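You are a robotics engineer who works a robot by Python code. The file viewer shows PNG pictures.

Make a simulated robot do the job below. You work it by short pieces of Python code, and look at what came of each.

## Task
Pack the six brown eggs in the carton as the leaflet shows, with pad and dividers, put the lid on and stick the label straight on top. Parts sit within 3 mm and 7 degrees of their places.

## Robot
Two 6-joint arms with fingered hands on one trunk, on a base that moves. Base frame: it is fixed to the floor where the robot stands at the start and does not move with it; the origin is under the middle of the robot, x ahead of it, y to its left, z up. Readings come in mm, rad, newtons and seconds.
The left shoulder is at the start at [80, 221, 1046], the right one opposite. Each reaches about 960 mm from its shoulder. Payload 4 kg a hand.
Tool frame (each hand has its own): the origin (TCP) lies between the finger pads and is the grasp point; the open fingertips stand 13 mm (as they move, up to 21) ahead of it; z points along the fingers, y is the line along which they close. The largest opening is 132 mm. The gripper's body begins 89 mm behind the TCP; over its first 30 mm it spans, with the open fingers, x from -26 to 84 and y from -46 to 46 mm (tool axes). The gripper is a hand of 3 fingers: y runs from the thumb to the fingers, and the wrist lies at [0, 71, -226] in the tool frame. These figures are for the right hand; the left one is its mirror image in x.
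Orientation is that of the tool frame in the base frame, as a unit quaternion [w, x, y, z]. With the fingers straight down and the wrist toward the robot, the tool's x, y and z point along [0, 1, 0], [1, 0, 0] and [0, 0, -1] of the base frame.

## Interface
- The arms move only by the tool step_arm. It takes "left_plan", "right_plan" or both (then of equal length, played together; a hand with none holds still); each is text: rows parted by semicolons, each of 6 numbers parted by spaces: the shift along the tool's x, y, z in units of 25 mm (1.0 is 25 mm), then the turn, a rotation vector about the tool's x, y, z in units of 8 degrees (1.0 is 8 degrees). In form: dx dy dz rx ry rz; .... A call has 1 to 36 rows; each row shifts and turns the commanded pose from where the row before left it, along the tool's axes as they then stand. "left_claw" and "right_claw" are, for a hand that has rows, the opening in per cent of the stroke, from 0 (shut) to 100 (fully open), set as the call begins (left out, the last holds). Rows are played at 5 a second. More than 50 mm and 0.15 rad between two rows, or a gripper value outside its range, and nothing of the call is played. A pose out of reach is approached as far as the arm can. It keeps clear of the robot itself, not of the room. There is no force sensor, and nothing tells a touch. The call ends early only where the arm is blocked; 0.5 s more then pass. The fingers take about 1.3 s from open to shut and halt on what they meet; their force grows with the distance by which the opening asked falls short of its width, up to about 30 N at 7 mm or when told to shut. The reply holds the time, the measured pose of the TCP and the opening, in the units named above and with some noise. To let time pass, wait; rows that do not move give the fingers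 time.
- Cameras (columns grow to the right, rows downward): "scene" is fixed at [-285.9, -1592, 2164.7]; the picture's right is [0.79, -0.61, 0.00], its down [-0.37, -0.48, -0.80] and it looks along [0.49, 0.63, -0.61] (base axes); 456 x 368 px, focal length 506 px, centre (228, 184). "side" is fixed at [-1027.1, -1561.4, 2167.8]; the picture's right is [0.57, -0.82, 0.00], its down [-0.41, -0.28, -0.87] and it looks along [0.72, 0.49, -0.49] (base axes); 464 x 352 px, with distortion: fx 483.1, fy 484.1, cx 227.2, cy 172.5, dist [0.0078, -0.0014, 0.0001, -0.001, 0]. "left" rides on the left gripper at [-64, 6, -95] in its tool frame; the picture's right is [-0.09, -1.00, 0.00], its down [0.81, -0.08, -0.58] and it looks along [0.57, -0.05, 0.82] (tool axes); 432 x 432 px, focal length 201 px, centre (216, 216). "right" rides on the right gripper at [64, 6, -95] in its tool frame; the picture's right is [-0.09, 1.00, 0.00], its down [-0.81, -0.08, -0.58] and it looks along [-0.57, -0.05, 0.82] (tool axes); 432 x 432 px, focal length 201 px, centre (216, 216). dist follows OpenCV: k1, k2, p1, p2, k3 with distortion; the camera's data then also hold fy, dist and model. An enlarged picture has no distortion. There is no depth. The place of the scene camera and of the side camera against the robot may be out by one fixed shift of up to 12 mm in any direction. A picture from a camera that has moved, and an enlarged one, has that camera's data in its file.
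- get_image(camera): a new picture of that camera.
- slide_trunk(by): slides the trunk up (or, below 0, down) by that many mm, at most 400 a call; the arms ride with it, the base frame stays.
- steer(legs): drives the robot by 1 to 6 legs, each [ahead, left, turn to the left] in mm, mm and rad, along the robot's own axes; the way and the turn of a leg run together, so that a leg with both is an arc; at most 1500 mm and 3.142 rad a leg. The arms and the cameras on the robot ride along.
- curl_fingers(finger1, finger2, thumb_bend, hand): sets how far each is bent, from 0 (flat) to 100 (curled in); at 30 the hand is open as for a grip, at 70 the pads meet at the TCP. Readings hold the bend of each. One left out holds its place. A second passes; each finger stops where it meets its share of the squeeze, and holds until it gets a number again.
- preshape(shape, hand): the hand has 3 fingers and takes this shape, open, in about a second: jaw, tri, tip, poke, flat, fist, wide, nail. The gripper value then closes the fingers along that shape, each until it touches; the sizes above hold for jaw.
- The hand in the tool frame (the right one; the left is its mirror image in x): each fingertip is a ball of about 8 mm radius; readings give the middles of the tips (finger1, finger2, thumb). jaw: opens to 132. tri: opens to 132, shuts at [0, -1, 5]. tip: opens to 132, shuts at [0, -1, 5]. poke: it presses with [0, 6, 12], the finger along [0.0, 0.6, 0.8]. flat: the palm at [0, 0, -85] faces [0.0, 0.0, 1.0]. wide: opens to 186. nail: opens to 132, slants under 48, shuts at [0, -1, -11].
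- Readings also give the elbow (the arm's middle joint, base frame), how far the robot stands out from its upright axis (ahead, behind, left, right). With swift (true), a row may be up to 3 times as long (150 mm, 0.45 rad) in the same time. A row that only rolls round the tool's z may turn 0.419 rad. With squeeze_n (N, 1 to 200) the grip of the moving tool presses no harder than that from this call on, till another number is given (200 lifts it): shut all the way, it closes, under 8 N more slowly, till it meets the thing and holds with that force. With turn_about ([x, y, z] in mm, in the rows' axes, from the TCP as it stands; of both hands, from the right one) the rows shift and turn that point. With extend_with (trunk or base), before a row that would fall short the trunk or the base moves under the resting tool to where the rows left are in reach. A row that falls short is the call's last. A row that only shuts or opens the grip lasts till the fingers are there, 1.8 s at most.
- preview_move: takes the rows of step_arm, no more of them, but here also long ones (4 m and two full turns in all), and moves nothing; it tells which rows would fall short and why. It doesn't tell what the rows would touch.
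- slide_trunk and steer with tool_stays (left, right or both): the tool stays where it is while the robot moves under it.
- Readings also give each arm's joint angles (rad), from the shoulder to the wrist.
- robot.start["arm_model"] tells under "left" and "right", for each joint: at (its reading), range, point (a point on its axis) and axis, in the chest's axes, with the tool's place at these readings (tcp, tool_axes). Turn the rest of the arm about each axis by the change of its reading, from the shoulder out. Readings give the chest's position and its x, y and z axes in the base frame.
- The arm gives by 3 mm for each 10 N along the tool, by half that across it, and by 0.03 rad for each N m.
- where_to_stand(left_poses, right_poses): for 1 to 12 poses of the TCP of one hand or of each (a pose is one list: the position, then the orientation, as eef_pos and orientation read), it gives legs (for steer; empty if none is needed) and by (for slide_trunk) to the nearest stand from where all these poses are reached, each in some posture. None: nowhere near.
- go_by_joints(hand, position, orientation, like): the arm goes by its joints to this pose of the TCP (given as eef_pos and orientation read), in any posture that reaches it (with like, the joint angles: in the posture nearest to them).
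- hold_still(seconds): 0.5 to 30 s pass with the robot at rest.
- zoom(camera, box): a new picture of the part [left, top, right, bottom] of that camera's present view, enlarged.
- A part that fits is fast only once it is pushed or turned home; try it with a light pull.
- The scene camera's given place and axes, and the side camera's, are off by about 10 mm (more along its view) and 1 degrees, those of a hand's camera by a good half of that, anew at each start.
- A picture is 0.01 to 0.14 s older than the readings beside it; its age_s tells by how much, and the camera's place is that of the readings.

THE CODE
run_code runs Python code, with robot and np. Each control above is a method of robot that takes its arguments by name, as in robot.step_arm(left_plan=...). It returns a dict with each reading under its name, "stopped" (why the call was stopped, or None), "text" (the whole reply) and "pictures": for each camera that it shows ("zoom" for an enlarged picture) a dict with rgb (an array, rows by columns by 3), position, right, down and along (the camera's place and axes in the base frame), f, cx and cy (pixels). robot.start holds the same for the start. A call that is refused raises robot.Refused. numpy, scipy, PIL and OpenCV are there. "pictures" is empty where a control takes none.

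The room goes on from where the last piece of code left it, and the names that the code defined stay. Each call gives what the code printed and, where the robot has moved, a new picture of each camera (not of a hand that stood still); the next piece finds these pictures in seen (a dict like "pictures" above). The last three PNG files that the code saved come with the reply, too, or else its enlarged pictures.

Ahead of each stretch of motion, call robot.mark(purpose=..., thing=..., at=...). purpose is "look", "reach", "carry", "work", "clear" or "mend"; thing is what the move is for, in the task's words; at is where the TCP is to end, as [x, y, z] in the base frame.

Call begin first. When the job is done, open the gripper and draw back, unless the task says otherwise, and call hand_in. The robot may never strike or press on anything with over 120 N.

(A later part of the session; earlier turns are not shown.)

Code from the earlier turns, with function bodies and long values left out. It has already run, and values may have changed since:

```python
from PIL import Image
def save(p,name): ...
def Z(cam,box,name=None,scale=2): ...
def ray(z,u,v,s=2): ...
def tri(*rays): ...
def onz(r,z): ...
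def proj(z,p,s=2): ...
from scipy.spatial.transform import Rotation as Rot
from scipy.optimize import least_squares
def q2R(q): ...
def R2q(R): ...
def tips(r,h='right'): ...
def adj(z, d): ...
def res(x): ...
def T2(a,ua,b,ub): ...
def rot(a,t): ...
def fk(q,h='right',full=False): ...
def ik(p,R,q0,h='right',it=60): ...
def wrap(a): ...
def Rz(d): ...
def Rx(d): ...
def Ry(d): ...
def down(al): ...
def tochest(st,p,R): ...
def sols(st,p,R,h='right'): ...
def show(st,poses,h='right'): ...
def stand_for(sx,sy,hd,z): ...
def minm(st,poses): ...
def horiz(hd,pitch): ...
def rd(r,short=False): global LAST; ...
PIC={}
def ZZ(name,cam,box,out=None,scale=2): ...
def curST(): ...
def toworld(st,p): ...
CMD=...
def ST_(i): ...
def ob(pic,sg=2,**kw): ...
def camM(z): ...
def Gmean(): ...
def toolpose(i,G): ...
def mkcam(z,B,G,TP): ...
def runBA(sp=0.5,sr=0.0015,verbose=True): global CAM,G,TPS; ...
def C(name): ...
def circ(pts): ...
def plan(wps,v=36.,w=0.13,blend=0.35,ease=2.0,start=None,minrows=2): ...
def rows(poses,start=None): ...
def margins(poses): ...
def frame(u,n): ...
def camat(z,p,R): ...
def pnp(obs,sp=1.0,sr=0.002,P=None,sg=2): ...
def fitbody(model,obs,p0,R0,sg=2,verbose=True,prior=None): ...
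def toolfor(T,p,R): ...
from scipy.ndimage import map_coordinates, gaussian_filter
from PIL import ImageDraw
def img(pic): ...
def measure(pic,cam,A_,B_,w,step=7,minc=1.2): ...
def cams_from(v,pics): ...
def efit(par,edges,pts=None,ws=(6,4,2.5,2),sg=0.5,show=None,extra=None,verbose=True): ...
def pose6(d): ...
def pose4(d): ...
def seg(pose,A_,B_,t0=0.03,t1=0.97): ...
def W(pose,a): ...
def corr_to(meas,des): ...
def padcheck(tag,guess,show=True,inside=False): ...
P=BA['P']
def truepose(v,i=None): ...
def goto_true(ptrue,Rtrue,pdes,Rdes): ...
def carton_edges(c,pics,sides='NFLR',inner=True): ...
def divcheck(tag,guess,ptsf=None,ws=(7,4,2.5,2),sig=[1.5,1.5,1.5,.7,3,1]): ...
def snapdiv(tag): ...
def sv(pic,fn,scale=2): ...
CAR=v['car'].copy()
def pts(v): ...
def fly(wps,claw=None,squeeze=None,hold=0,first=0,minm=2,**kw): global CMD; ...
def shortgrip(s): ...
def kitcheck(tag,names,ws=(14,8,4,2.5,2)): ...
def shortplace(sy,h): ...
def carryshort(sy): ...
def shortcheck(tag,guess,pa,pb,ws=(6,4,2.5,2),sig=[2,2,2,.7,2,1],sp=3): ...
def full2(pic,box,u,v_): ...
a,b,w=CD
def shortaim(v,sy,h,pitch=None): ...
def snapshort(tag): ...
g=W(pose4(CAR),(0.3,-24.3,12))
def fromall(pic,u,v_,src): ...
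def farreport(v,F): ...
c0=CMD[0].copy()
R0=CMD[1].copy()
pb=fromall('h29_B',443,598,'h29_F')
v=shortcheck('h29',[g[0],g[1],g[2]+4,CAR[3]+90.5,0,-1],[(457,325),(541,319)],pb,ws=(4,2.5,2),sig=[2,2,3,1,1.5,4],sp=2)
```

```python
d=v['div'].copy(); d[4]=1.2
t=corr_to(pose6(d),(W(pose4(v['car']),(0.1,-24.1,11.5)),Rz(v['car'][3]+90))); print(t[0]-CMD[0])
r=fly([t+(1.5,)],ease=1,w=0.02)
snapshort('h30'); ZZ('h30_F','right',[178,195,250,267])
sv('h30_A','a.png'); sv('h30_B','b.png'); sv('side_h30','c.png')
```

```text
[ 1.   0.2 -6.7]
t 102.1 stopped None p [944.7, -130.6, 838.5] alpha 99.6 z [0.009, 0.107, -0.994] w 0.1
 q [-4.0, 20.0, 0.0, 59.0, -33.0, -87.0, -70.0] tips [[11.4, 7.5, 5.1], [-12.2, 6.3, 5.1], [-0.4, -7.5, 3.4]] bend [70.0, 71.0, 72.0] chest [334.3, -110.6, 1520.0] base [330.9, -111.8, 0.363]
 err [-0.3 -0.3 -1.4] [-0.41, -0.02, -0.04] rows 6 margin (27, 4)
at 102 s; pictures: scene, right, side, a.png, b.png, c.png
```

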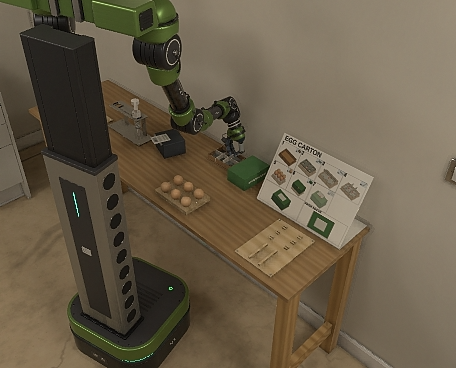

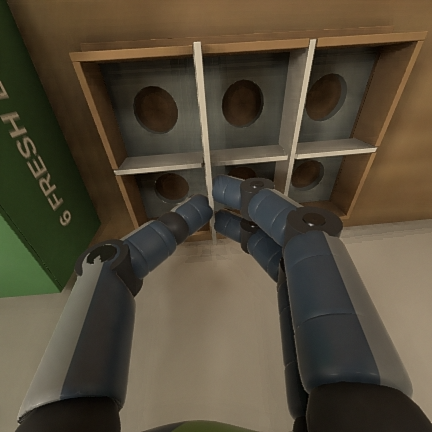

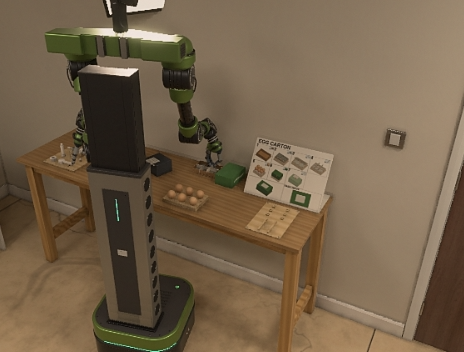

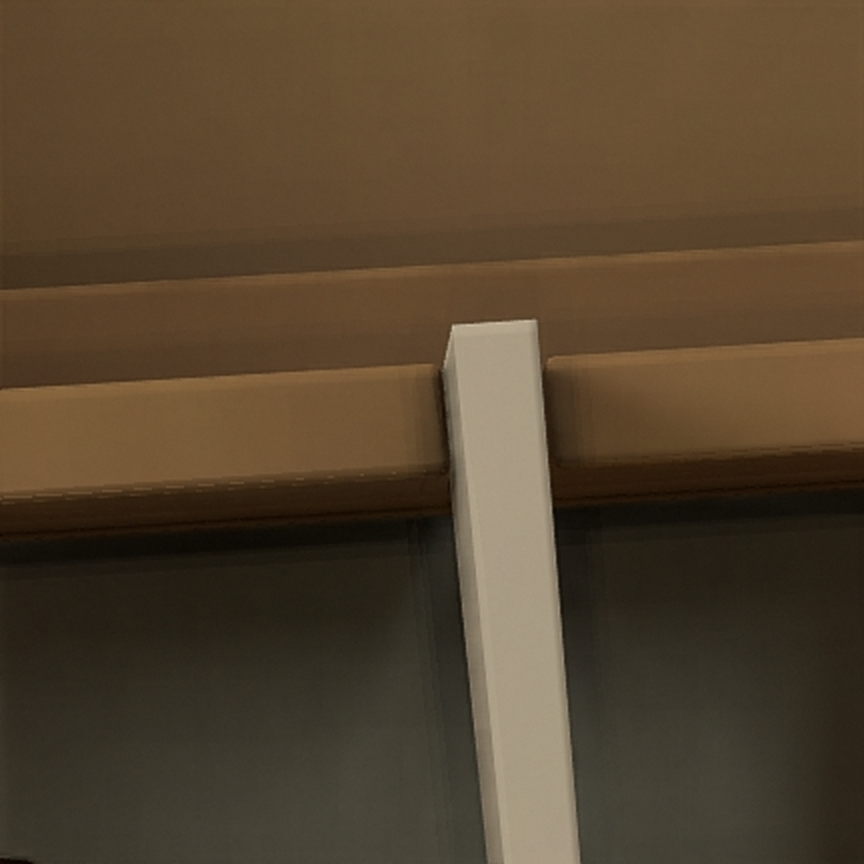

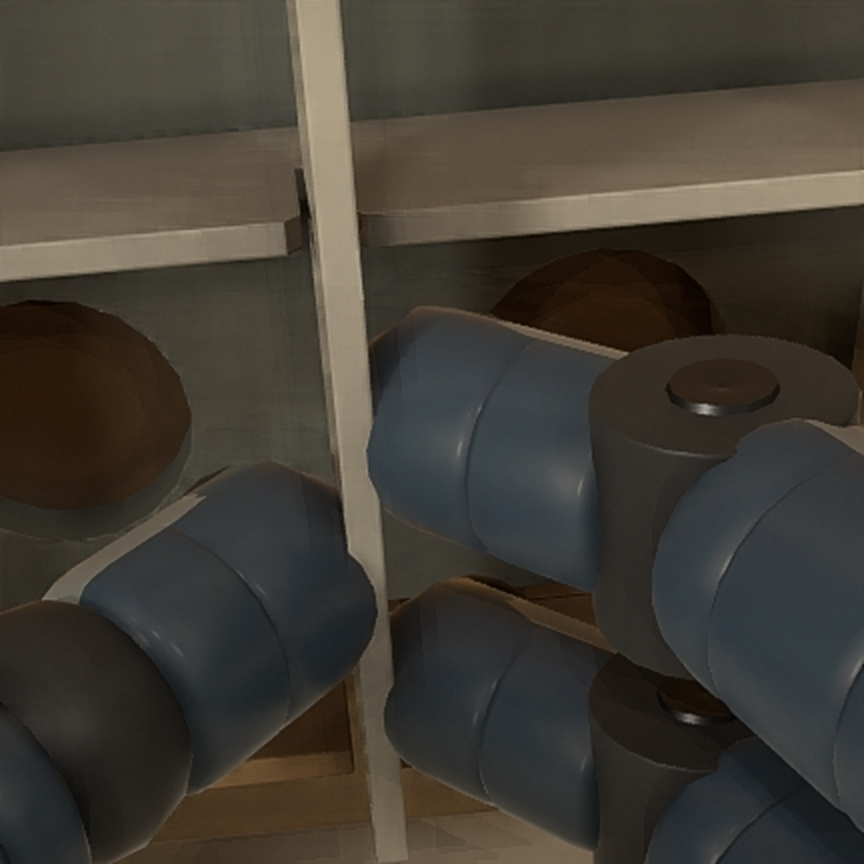

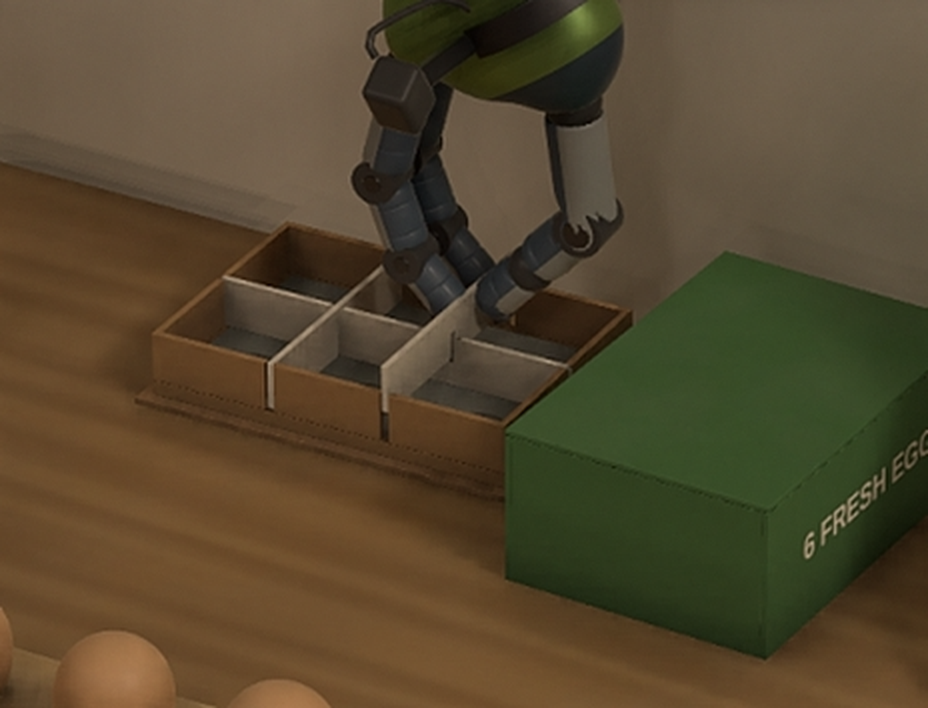

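```python
r=fly([(CMD[0]+[0,-0.3,-12.3],CMD[1],3.5)],ease=1.5)
snapshort('h31')
sv('h31_A','a.png'); sv('h31_B','b.png'); sv('side_h31','c.png')
```

```text
t 103.4 stopped None p [944.8, -131.9, 828.7] alpha 99.6 z [0.007, 0.107, -0.994] w 0.1
 q [-3.0, 21.0, 0.0, 55.0, -33.0, -85.0, -69.0] tips [[11.4, 7.5, 5.1], [-12.2, 6.3, 5.1], [-0.4, -7.5, 3.4]] bend [71.0, 71.0, 72.0] chest [334.0, -110.6, 1520.0] base [330.9, -111.8, 0.363]
 err [-0.2 -1.3  1.1] [-0.42, 0.09, -0.03] rows 6 margin (28, 4)
at 103 s; pictures: scene, right, side, a.png, b.png, c.png
```

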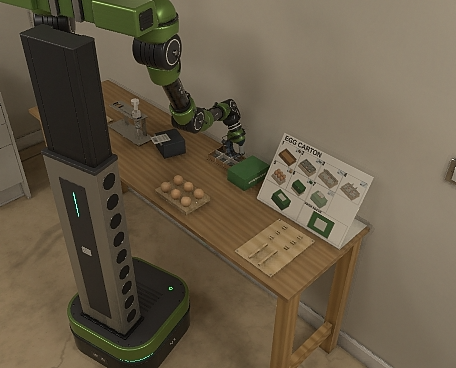

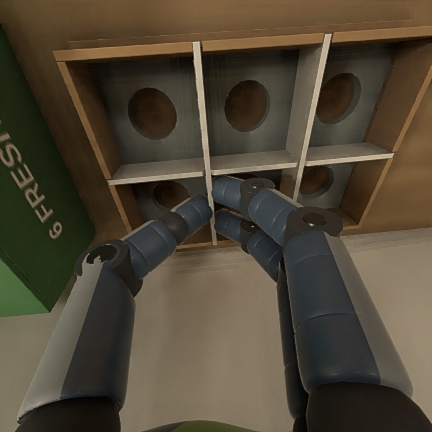

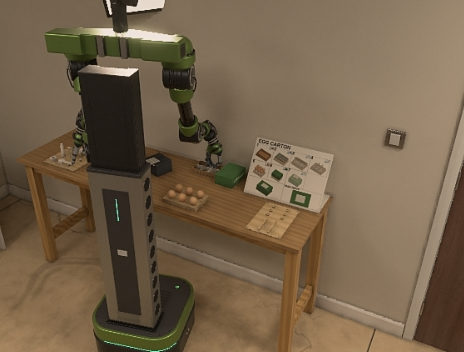

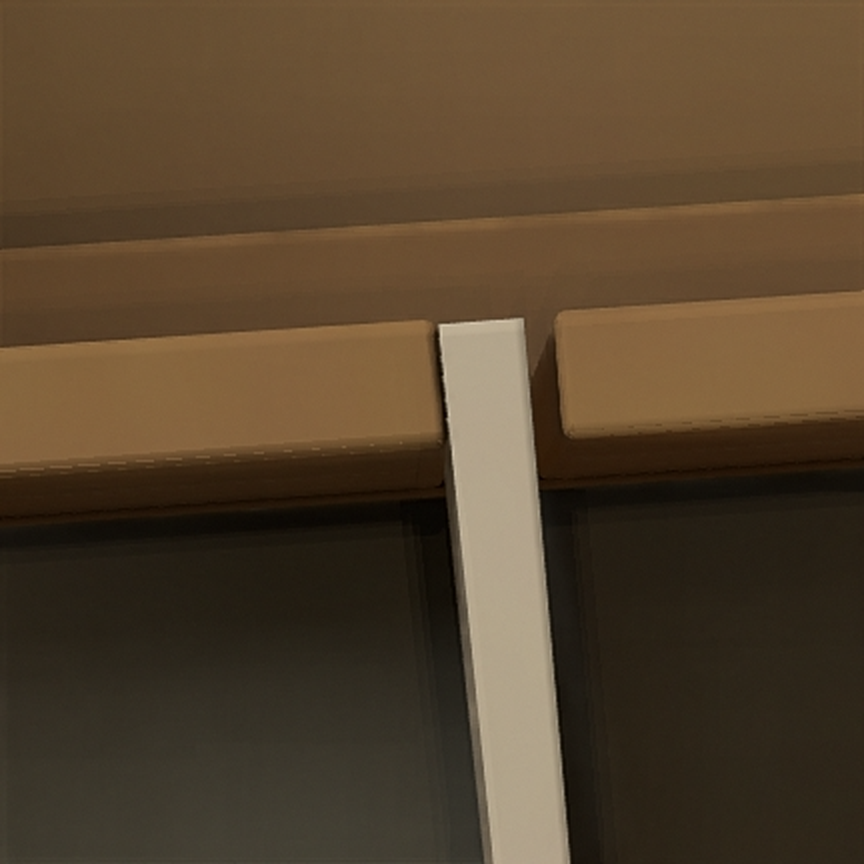

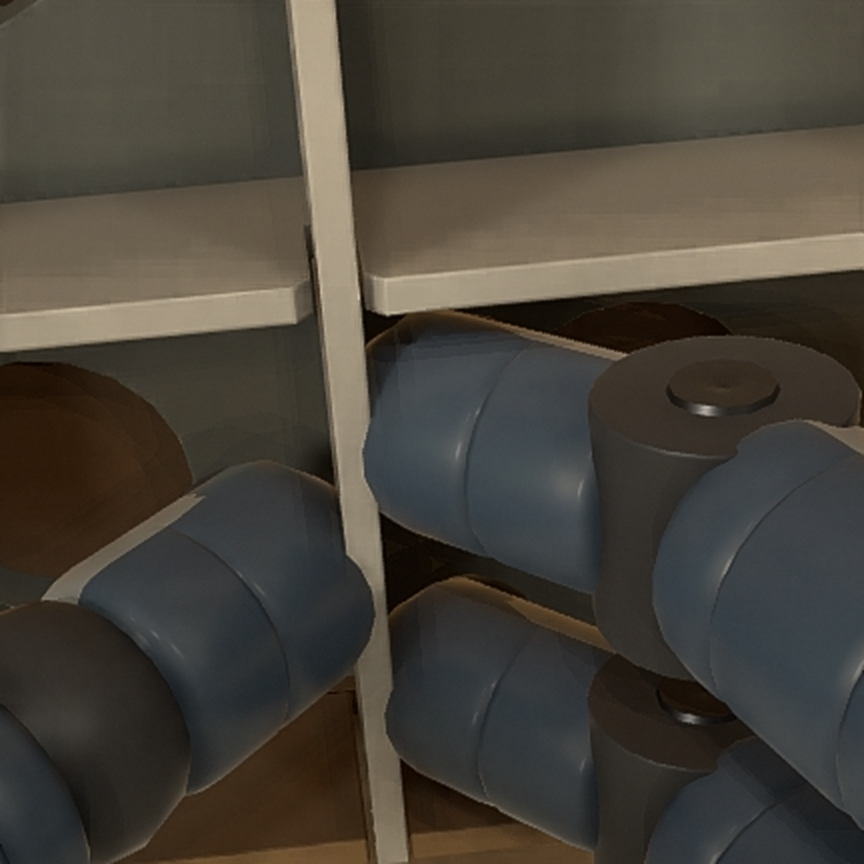

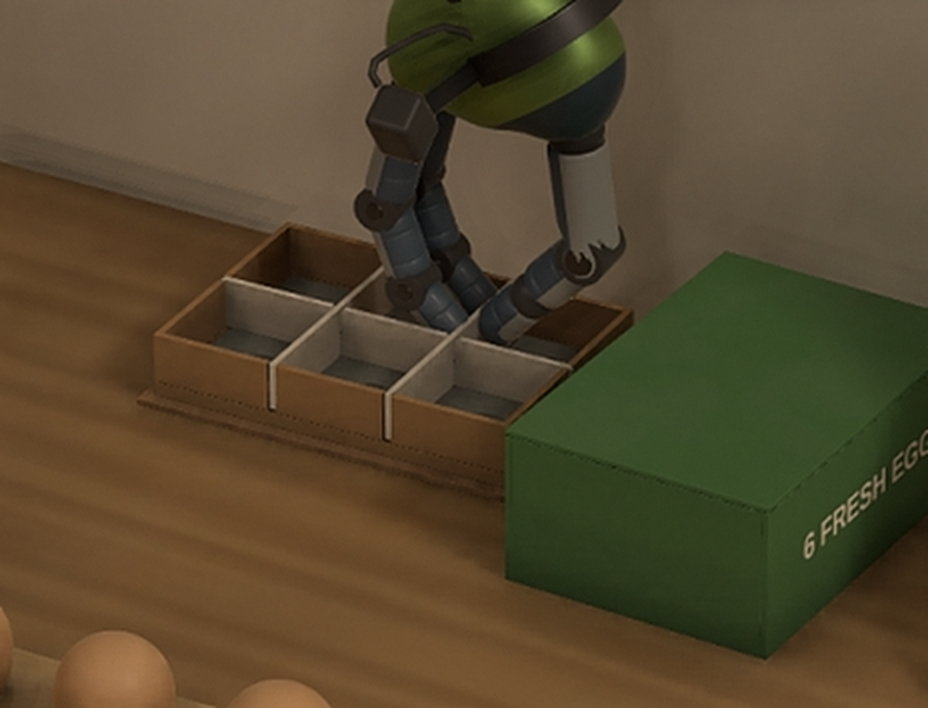

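```python
ZZ('sc_e2','scene',[152,166,216,218],'a.png'); ZZ('side_e2','side',[156,172,216,218],'b.png')
def eggsil(cam,c,a_,c_,n=48):
    # silhouette points of an upright spheroid
    Sc=np.array([a_,a_,c_]); o=(cam['position']-c)/Sc; d=np.linalg.norm(o); u=o/d
    e1=np.cross(u,[0,0,1.]); e1/=np.linalg.norm(e1); e2=np.cross(u,e1); th=np.linspace(0,2*np.pi,n,endpoint=False)
    return c+(u/d+np.sqrt(1-1/d**2)*(np.cos(th)[:,None]*e1+np.sin(th)[:,None]*e2))*Sc
tr=np.array([P['eggtray_'+k] for k in ('nl','fl','fr','nr')]); tc=tr.mean(0); print(tr,tc)
E0={}
for nme,(ix,iy) in dict(nl=(-1,1),nm=(-1,0),nr=(-1,-1),fl=(1,1),fm=(1,0),fr=(1,-1)).items(): E0[nme]=tc+Rz(6.45)@np.array([ix*35,iy*65,19])
def edges(v):
    E=[]
    for k in ('sc_e2','side_e2','h1_eggs'):
        cam=CC[k]
        for n in E0:
            s=eggsil(cam,v[n],v['a'],v['c'],24)
            for j in range(24):
                if min(s[j][2],s[(j+1)%24][2])>v[n][2]-11: pass
                E.append((k,s[j],s[(j+1)%24]))
    return E
def eggfit(pics,E0,a0=21,c0=27,ws=(6,4,2),zmin=-100,show=None,free=True,sz=3):
    cams={k:C(k) for k in pics}; nm=list(E0); x=np.r_[a0,c0,np.concatenate([E0[n] for n in nm])]; x0=x.copy()
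    for w in ws:
        M=[]
        for k in pics:
            I=img(k)
            for j,n in enumerate(nm):
                c=x[2+3*j:5+3*j]; s3=eggsil(cams[k],c,x[0],x[1]); s=proj(cams[k],s3,1); cc_=s.mean(0)
                for q in range(len(s)):
                    if s3[q][2]-c[2]<zmin: continue
                    t=s[(q+1)%len(s)]-s[q-1]; t/=np.linalg.norm(t); nn=np.array([-t[1],t[0]])
                    if not(w+3<s[q][0]<I.shape[1]-w-3 and w+3<s[q][1]<I.shape[0]-w-3): continue
                    ss=np.arange(-w-1,w+1.01,0.25); g=s[q]+ss[:,None,None]*nn+np.array([-1,0,1.])[None,:,None]*t-0.5
                    pr=np.stack([map_coordinates(I[...,ch],[g[...,1],g[...,0]],order=1).mean(1) for ch in range(3)],1)
                    d=np.linalg.norm(pr[4:]-pr[:-4],axis=1); sc=ss[2:-2]; i_=np.argmax(d)
                    if d[i_]>2 and 0<i_<len(d)-1: M.append((k,j,s[q]+nn*sc[i_]))
        R_=[ray(cams[k],*uv,s=1) for k,j,uv in M]; O=np.array([r_[0] for r_ in R_]); D=np.array([r_[1] for r_ in R_]); J=np.array([m[1] for m in M])
        def f(x):
            Sc=np.array([x[0],x[0],x[1]]); cs=x[2:].reshape(-1,3)[J]; o=(O-cs)/Sc; d=D/Sc; d/=np.linalg.norm(d,axis=1)[:,None]
            return np.r_[(np.linalg.norm(np.cross(o,d),axis=1)-1)*x[0]/0.3,(x-x0)/np.r_[[3,3] if free else [.01,.01],np.tile([5,5,sz],len(nm))]]
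        s=least_squares(f,x,loss='cauchy'); x=s.x
    print('a,c',x[:2].round(2).tolist(),'n',len(M),'med',np.median(abs(s.fun[:len(M)]))*0.3)
    out={n:x[2+3*j:5+3*j] for j,n in enumerate(nm)}
    for k,fn in zip(show or [],('a.png','b.png','c.png')):
        im=Image.fromarray(PIC[k]['rgb']); im=im.resize((im.width*2,im.height*2),Image.LANCZOS); dr=ImageDraw.Draw(im)
        for n in nm:
            s=proj(cams[k],eggsil(cams[k],out[n],x[0],x[1])); dr.line([tuple(q) for q in s]+[tuple(s[0])],fill=(0,255,255))
        im.save(fn)
    return out
EG=eggfit(['sc_e2','side_e2','h1_eggs'],E0,21.1,26,ws=(7,4,2),zmin=-10,show=['sc_e2','side_e2','h1_eggs'])
for k in EG: print(k,EG[k])
```

```text
[[ 527.6 -109.7  820. ]
 [ 662.   -94.3  820. ]
 [ 684.6 -292.6  820. ]
 [ 550.2 -307.7  820. ]] [ 606.1 -201.1  820. ]
a,c [20.99, 23.07] n 666 med 0.1709717759041828
nl [ 561.6 -143.5  838.3]
nm [ 568.9 -208.1  838. ]
nr [ 576.1 -272.7  838.2]
fl [ 631.2 -135.6  838.3]
fm [ 638.5 -200.2  838.2]
fr [ 645.7 -264.8  838.4]
at 103 s; pictures: a.png, b.png, c.png
```

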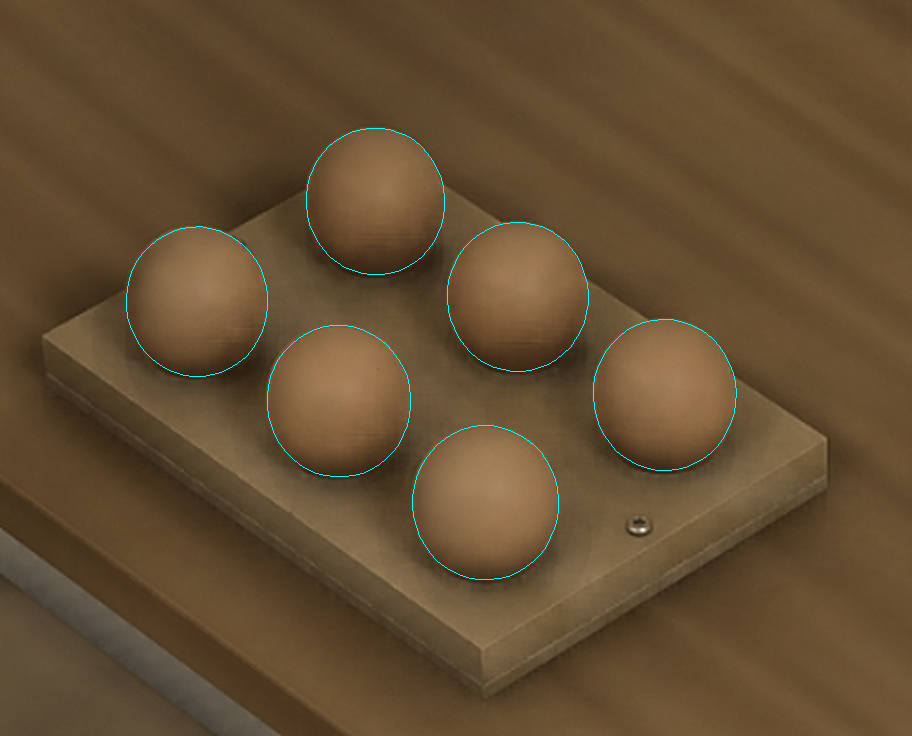

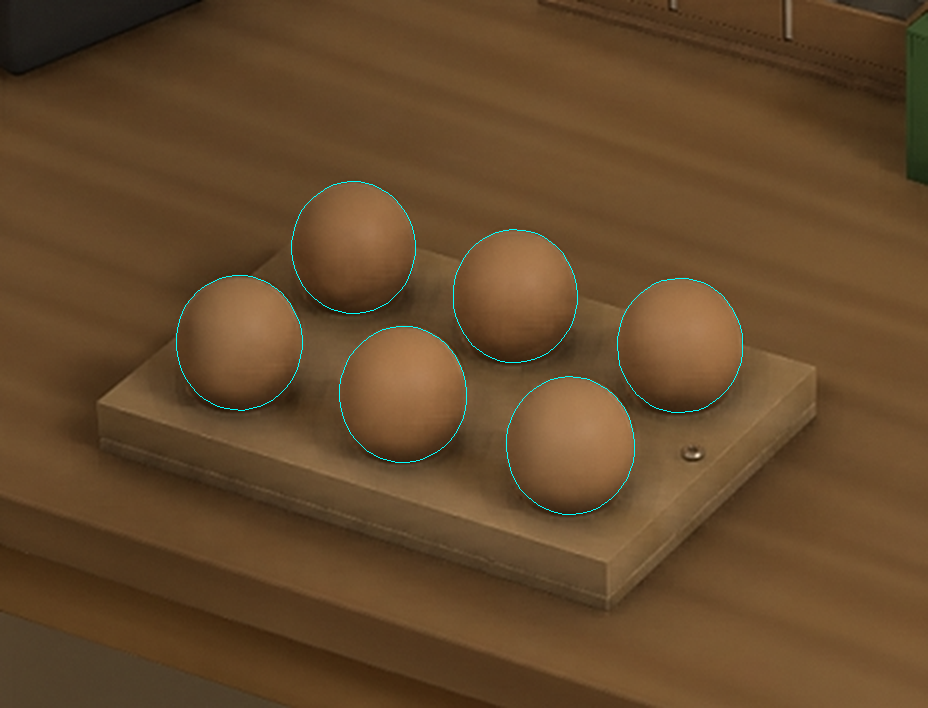

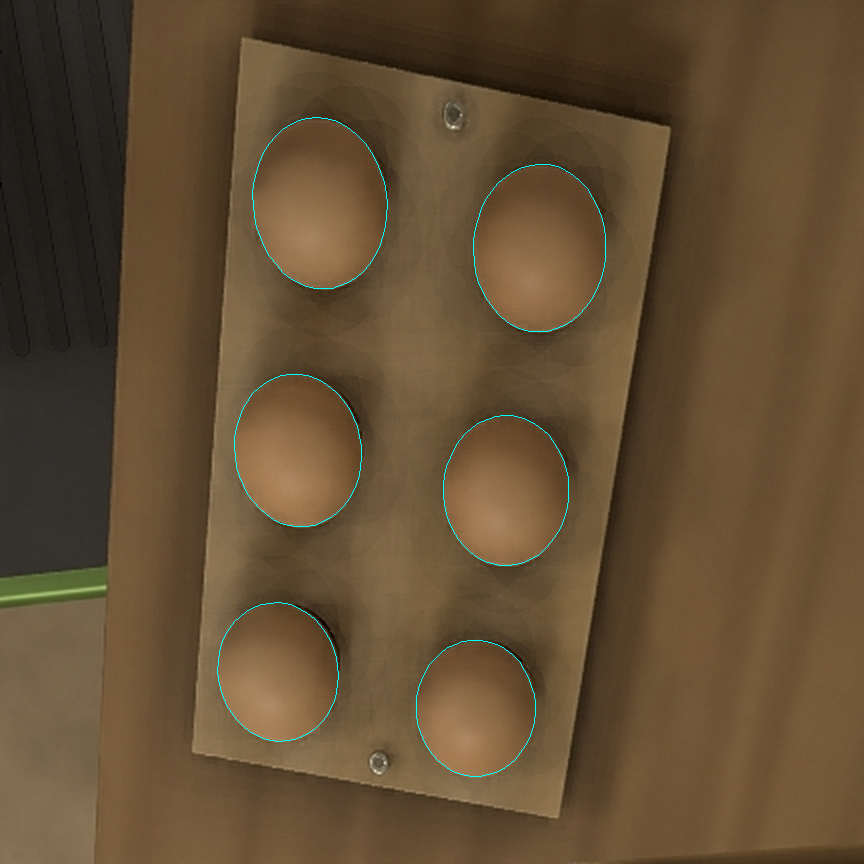

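```python
E1={k:v_-[0,0,4] for k,v_ in EG.items()}
EG=eggfit(['sc_e2','side_e2','h1_eggs'],E1,21,27.5,ws=(4,3,2),zmin=-4,show=['sc_e2','side_e2'])
for k in EG: print(k,EG[k])
ZZ('sc_e3','scene',[176,192,200,211],'c.png')
c=C('sc_e2'); print(onz(ray(c,485,579),820)-EG['nr'], onz(ray(C('side_e2'),570,514),820)-EG['nr'])
```

```text
a,c [20.99, 23.13] n 604 med 0.1620278957063289
nl [ 561.7 -143.5  838.3]
nm [ 569.  -208.2  837.9]
nr [ 576.2 -272.8  838.1]
fl [ 631.2 -135.6  838.2]
fm [ 638.5 -200.2  838.2]
fr [ 645.7 -264.8  838.3]
[ -7.9  -9.6 -18.1] [-10.7  -7.5 -18.1]
at 103 s; pictures: a.png, b.png, c.png
```

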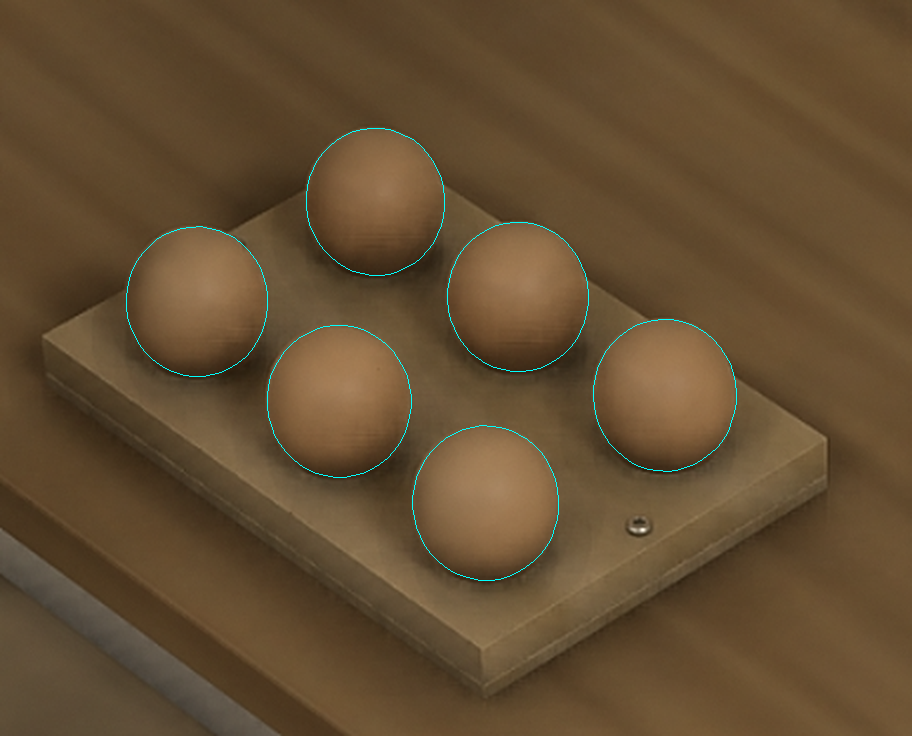

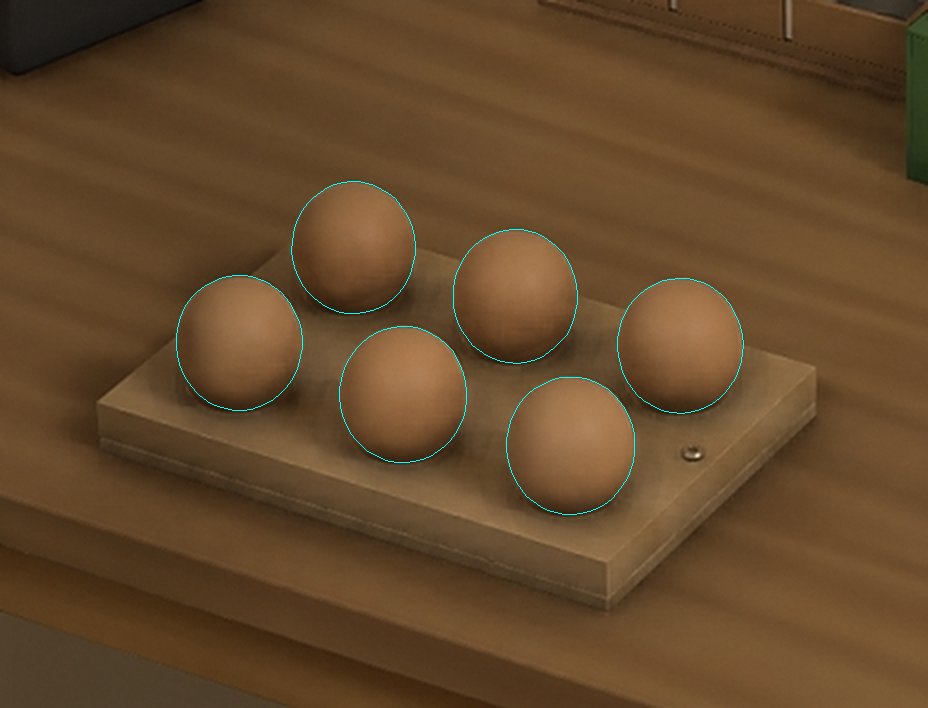

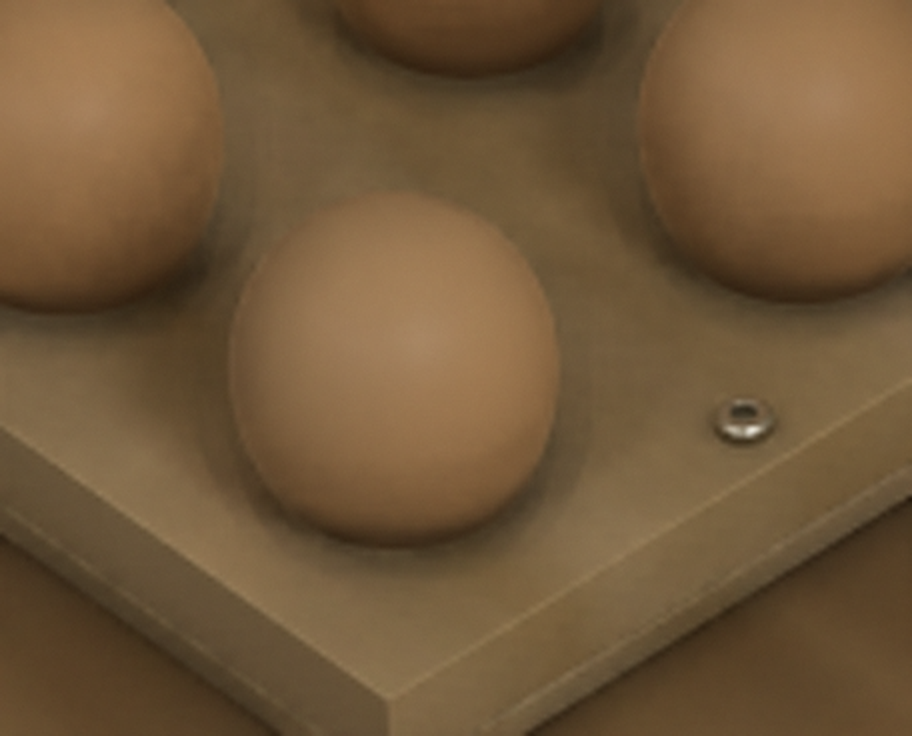

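```python
c0=CMD[0].copy()
robot.mark(purpose="clear",thing="second short divider",at=(c0+[0,0,32]).tolist())
r=fly([(c0+[0,0,32],CMD[1],18)],claw=12,first=1,ease=1.5)
snapshort('h32'); ZZ('h32_lid','right',[0,0,130,320])
Regg=down(142); GH=10.0
def eggtcp(c): return np.array(c)+[0,0,GH]-Regg@np.array([0,0.85,4.7])
pg=eggtcp(EG['fr']); print(pg)
wps=[(np.array([880,-150,888]),down(108)),(np.array([720,-225,895]),down(140)),(pg+[8,3,38],Regg),(pg+[0,0,26],Regg,15)]
robot.mark(purpose="reach",thing="egg 1",at=pg.tolist())
r=fly(wps,claw=36)
ZZ('h33_egg','right',[100,40,330,270],'a.png'); sv('h32_all','b.png'); ZZ('side_h33','side',[156,166,216,212],'c.png'); ZZ('sc_h33','scene',[152,160,216,212]);
ZZ('sc_c33','scene',[200,135,260,183]); ZZ('side_c33','side',[182,146,242,192]);
```

```text
t 105.7 stopped None p [945.2, -130.7, 860.0] alpha 99.6 z [0.005, 0.109, -0.994] w 15.1
 q [-4.0, 19.0, 0.0, 63.0, -33.0, -91.0, -72.0] tips [[12.2, 15.6, 5.2], [-11.7, 16.5, 5.3], [-0.4, -16.5, 3.9]] bend [65.0, 65.0, 66.0] chest [334.2, -110.6, 1520.0] base [330.9, -111.8, 0.363]
 err [ 0.2 -0.1  0.4] [-0.32, 0.21, -0.02] rows 5 margin (25, 4)
[ 646.4 -265.3  853. ]
t 109.5 stopped None p [646.5, -265.2, 879.8] alpha 142.1 z [-0.002, -0.001, -1.0] w 46.7
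 q [-12.0, -39.0, 0.0, 118.0, -40.0, -70.0, -98.0] tips [[12.6, 31.5, 4.9], [-12.3, 31.9, 5.3], [-0.9, -32.9, 3.6]] bend [56.0, 56.0, 56.0] chest [331.6, -112.3, 1520.0] base [330.9, -111.8, 0.363]
 err [0.1 0.1 0.8] [-0.05, 0.1, 0.05] rows 13 margin (20, 4)
at 109 s; pictures: scene, right, side, a.png, b.png, c.png
```

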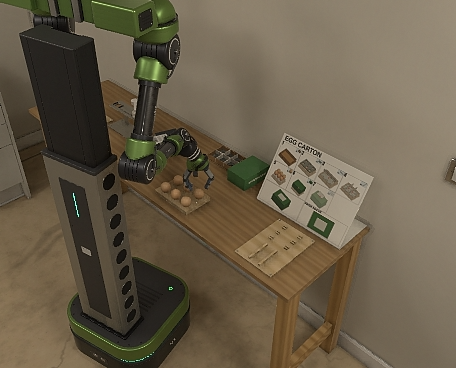

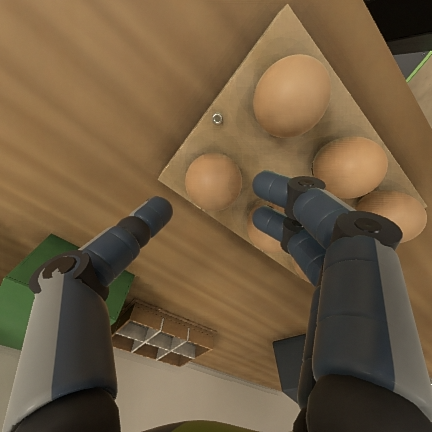

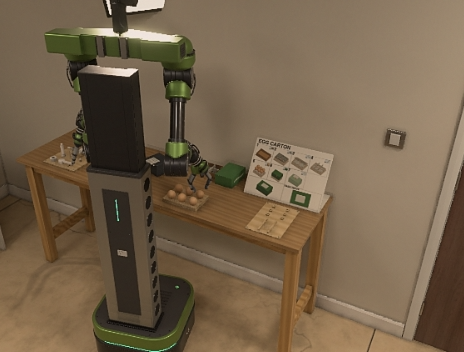

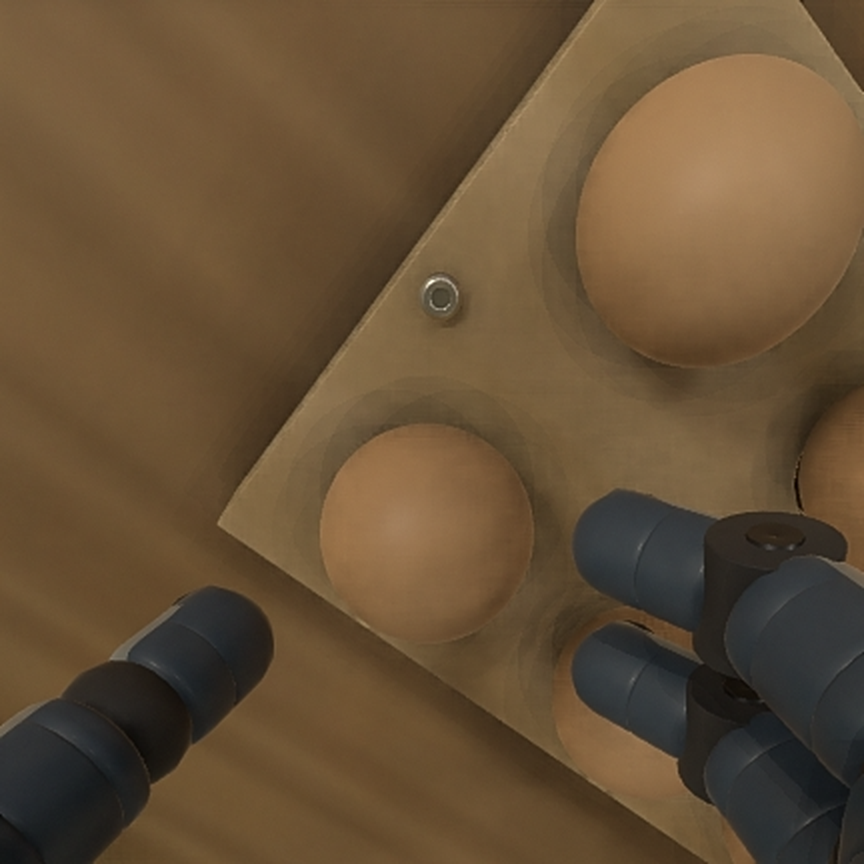

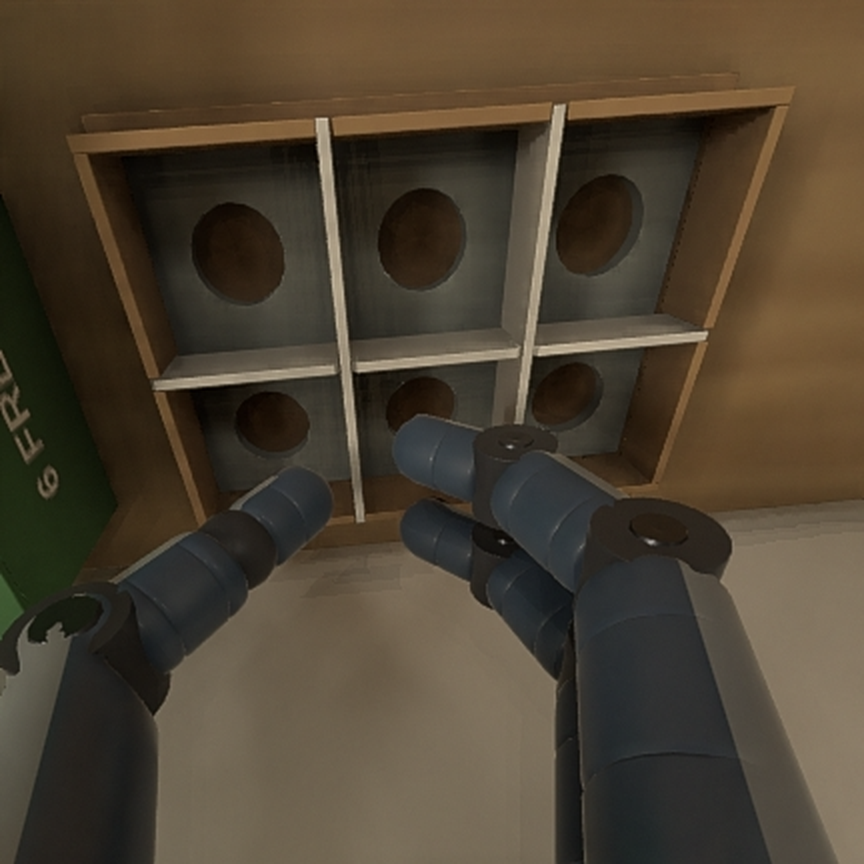

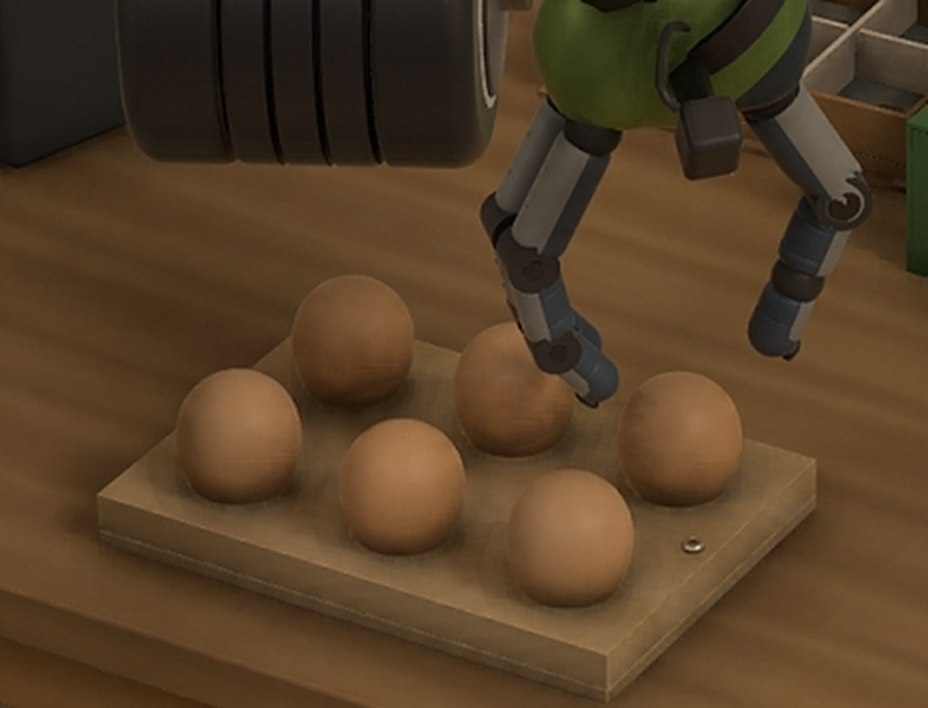

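```python
ZZ('h33_e2','right',[240,40,432,245])
i=PIC['h33_egg']['state']; TPS[i]=(CMD[0].copy(),CMD[1].copy())
E2=eggfit(['h33_egg','h33_e2'],{k:EG[k] for k in ('fr','nr','nm')},21,23.1,ws=(14,7,3,2),free=False,sz=0.7,show=['h33_egg','h33_e2'])
for k in E2: print(k,E2[k]-EG[k])
print(proj(C('h33_egg'),P['eggscrew']),proj(C('h33_egg'),P['eggtray_fr']))
```

```text
a,c [21.0, 23.1] n 206 med 0.0931629605399864
fr [ 2.1  0.6 -0.3]
nr [ 1.9  0.5 -0.4]
nm [ 3.1 -2.2  2.8]
[449.  286.1] [220.5 517.4]
at 109 s; pictures: a.png, b.png
```

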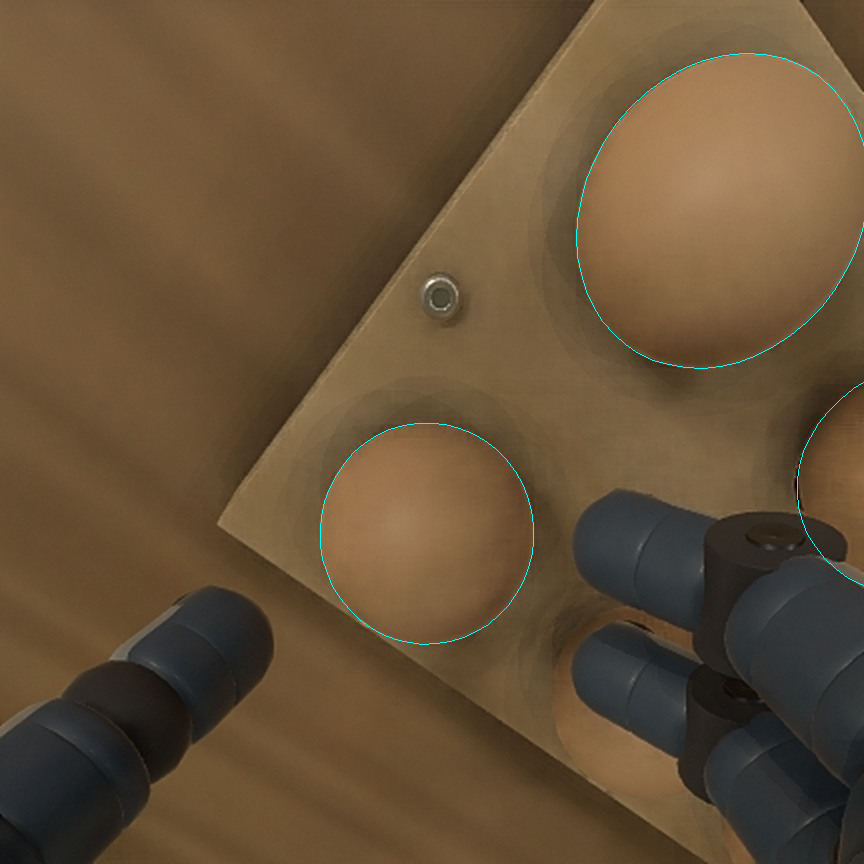

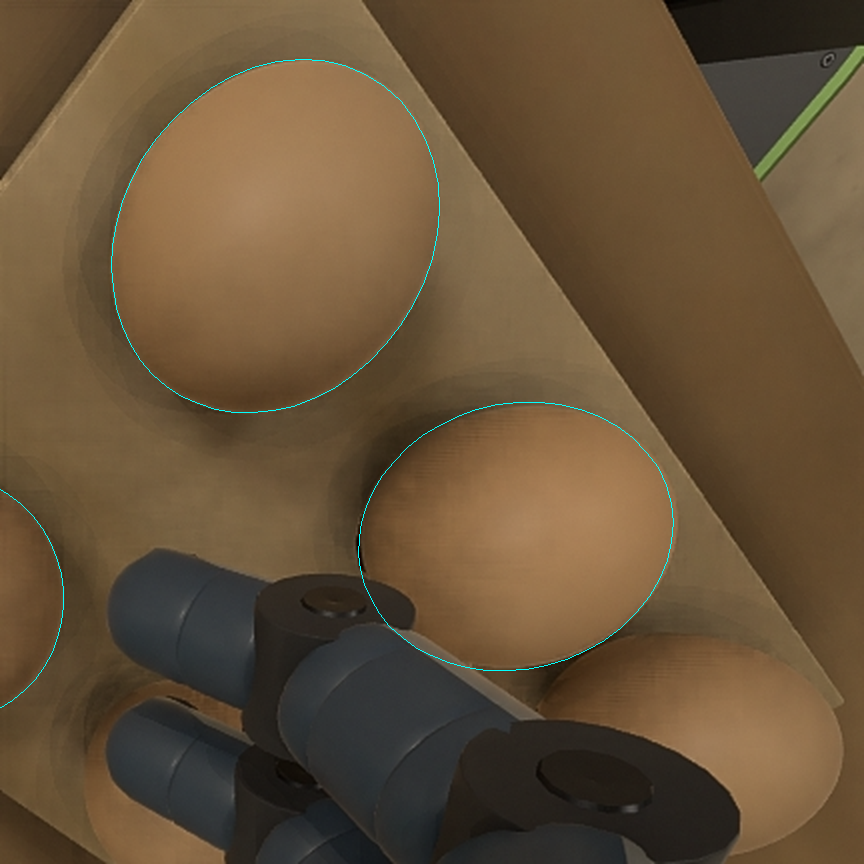

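```python
EOFF=np.array([2.0,0.5,-0.3]); COFF=np.array([1.0,1.0,0.0])
def takeegg(n):
    pg=eggtcp(EG[n])+EOFF
    r=fly([(pg,Regg,10)])
    r=fly([],claw=0,squeeze=6,hold=1)
    return r
r=takeegg('fr')
ZZ('h34_egg','right',[120,110,310,300],'a.png'); ZZ('side_h34','side',[170,170,216,205],'b.png')
```

```text
t 110.8 stopped None p [647.9, -266.4, 852.7] alpha 142.1 z [-0.002, -0.001, -1.0] w 46.7
 q [-12.0, -37.0, 0.0, 113.0, -41.0, -67.0, -96.0] tips [[12.6, 31.5, 4.9], [-12.3, 31.9, 5.3], [-0.9, -32.9, 3.6]] bend [56.0, 56.0, 56.0] chest [331.7, -112.4, 1520.0] base [330.9, -111.8, 0.363]
 err [-0.5 -1.6  0. ] [-0.05, 0.1, 0.05] rows 5 margin (28, 1)
t 112.1 stopped None p [647.9, -266.4, 852.5] alpha 142.1 z [-0.002, -0.001, -1.0] w 31.2
 q [-12.0, -37.0, 0.0, 113.0, -41.0, -67.0, -96.0] tips [[12.1, 25.1, 5.1], [-11.9, 24.5, 5.1], [-0.4, -22.8, 3.9]] bend [60.0, 60.0, 61.0] chest [331.8, -112.4, 1520.0] base [330.9, -111.8, 0.363]
 err [-0.5 -1.6 -0.2] [-0.05, 0.1, 0.05] rows 1 margin (29, 1)
at 112 s; pictures: scene, right, side, a.png, b.png
```

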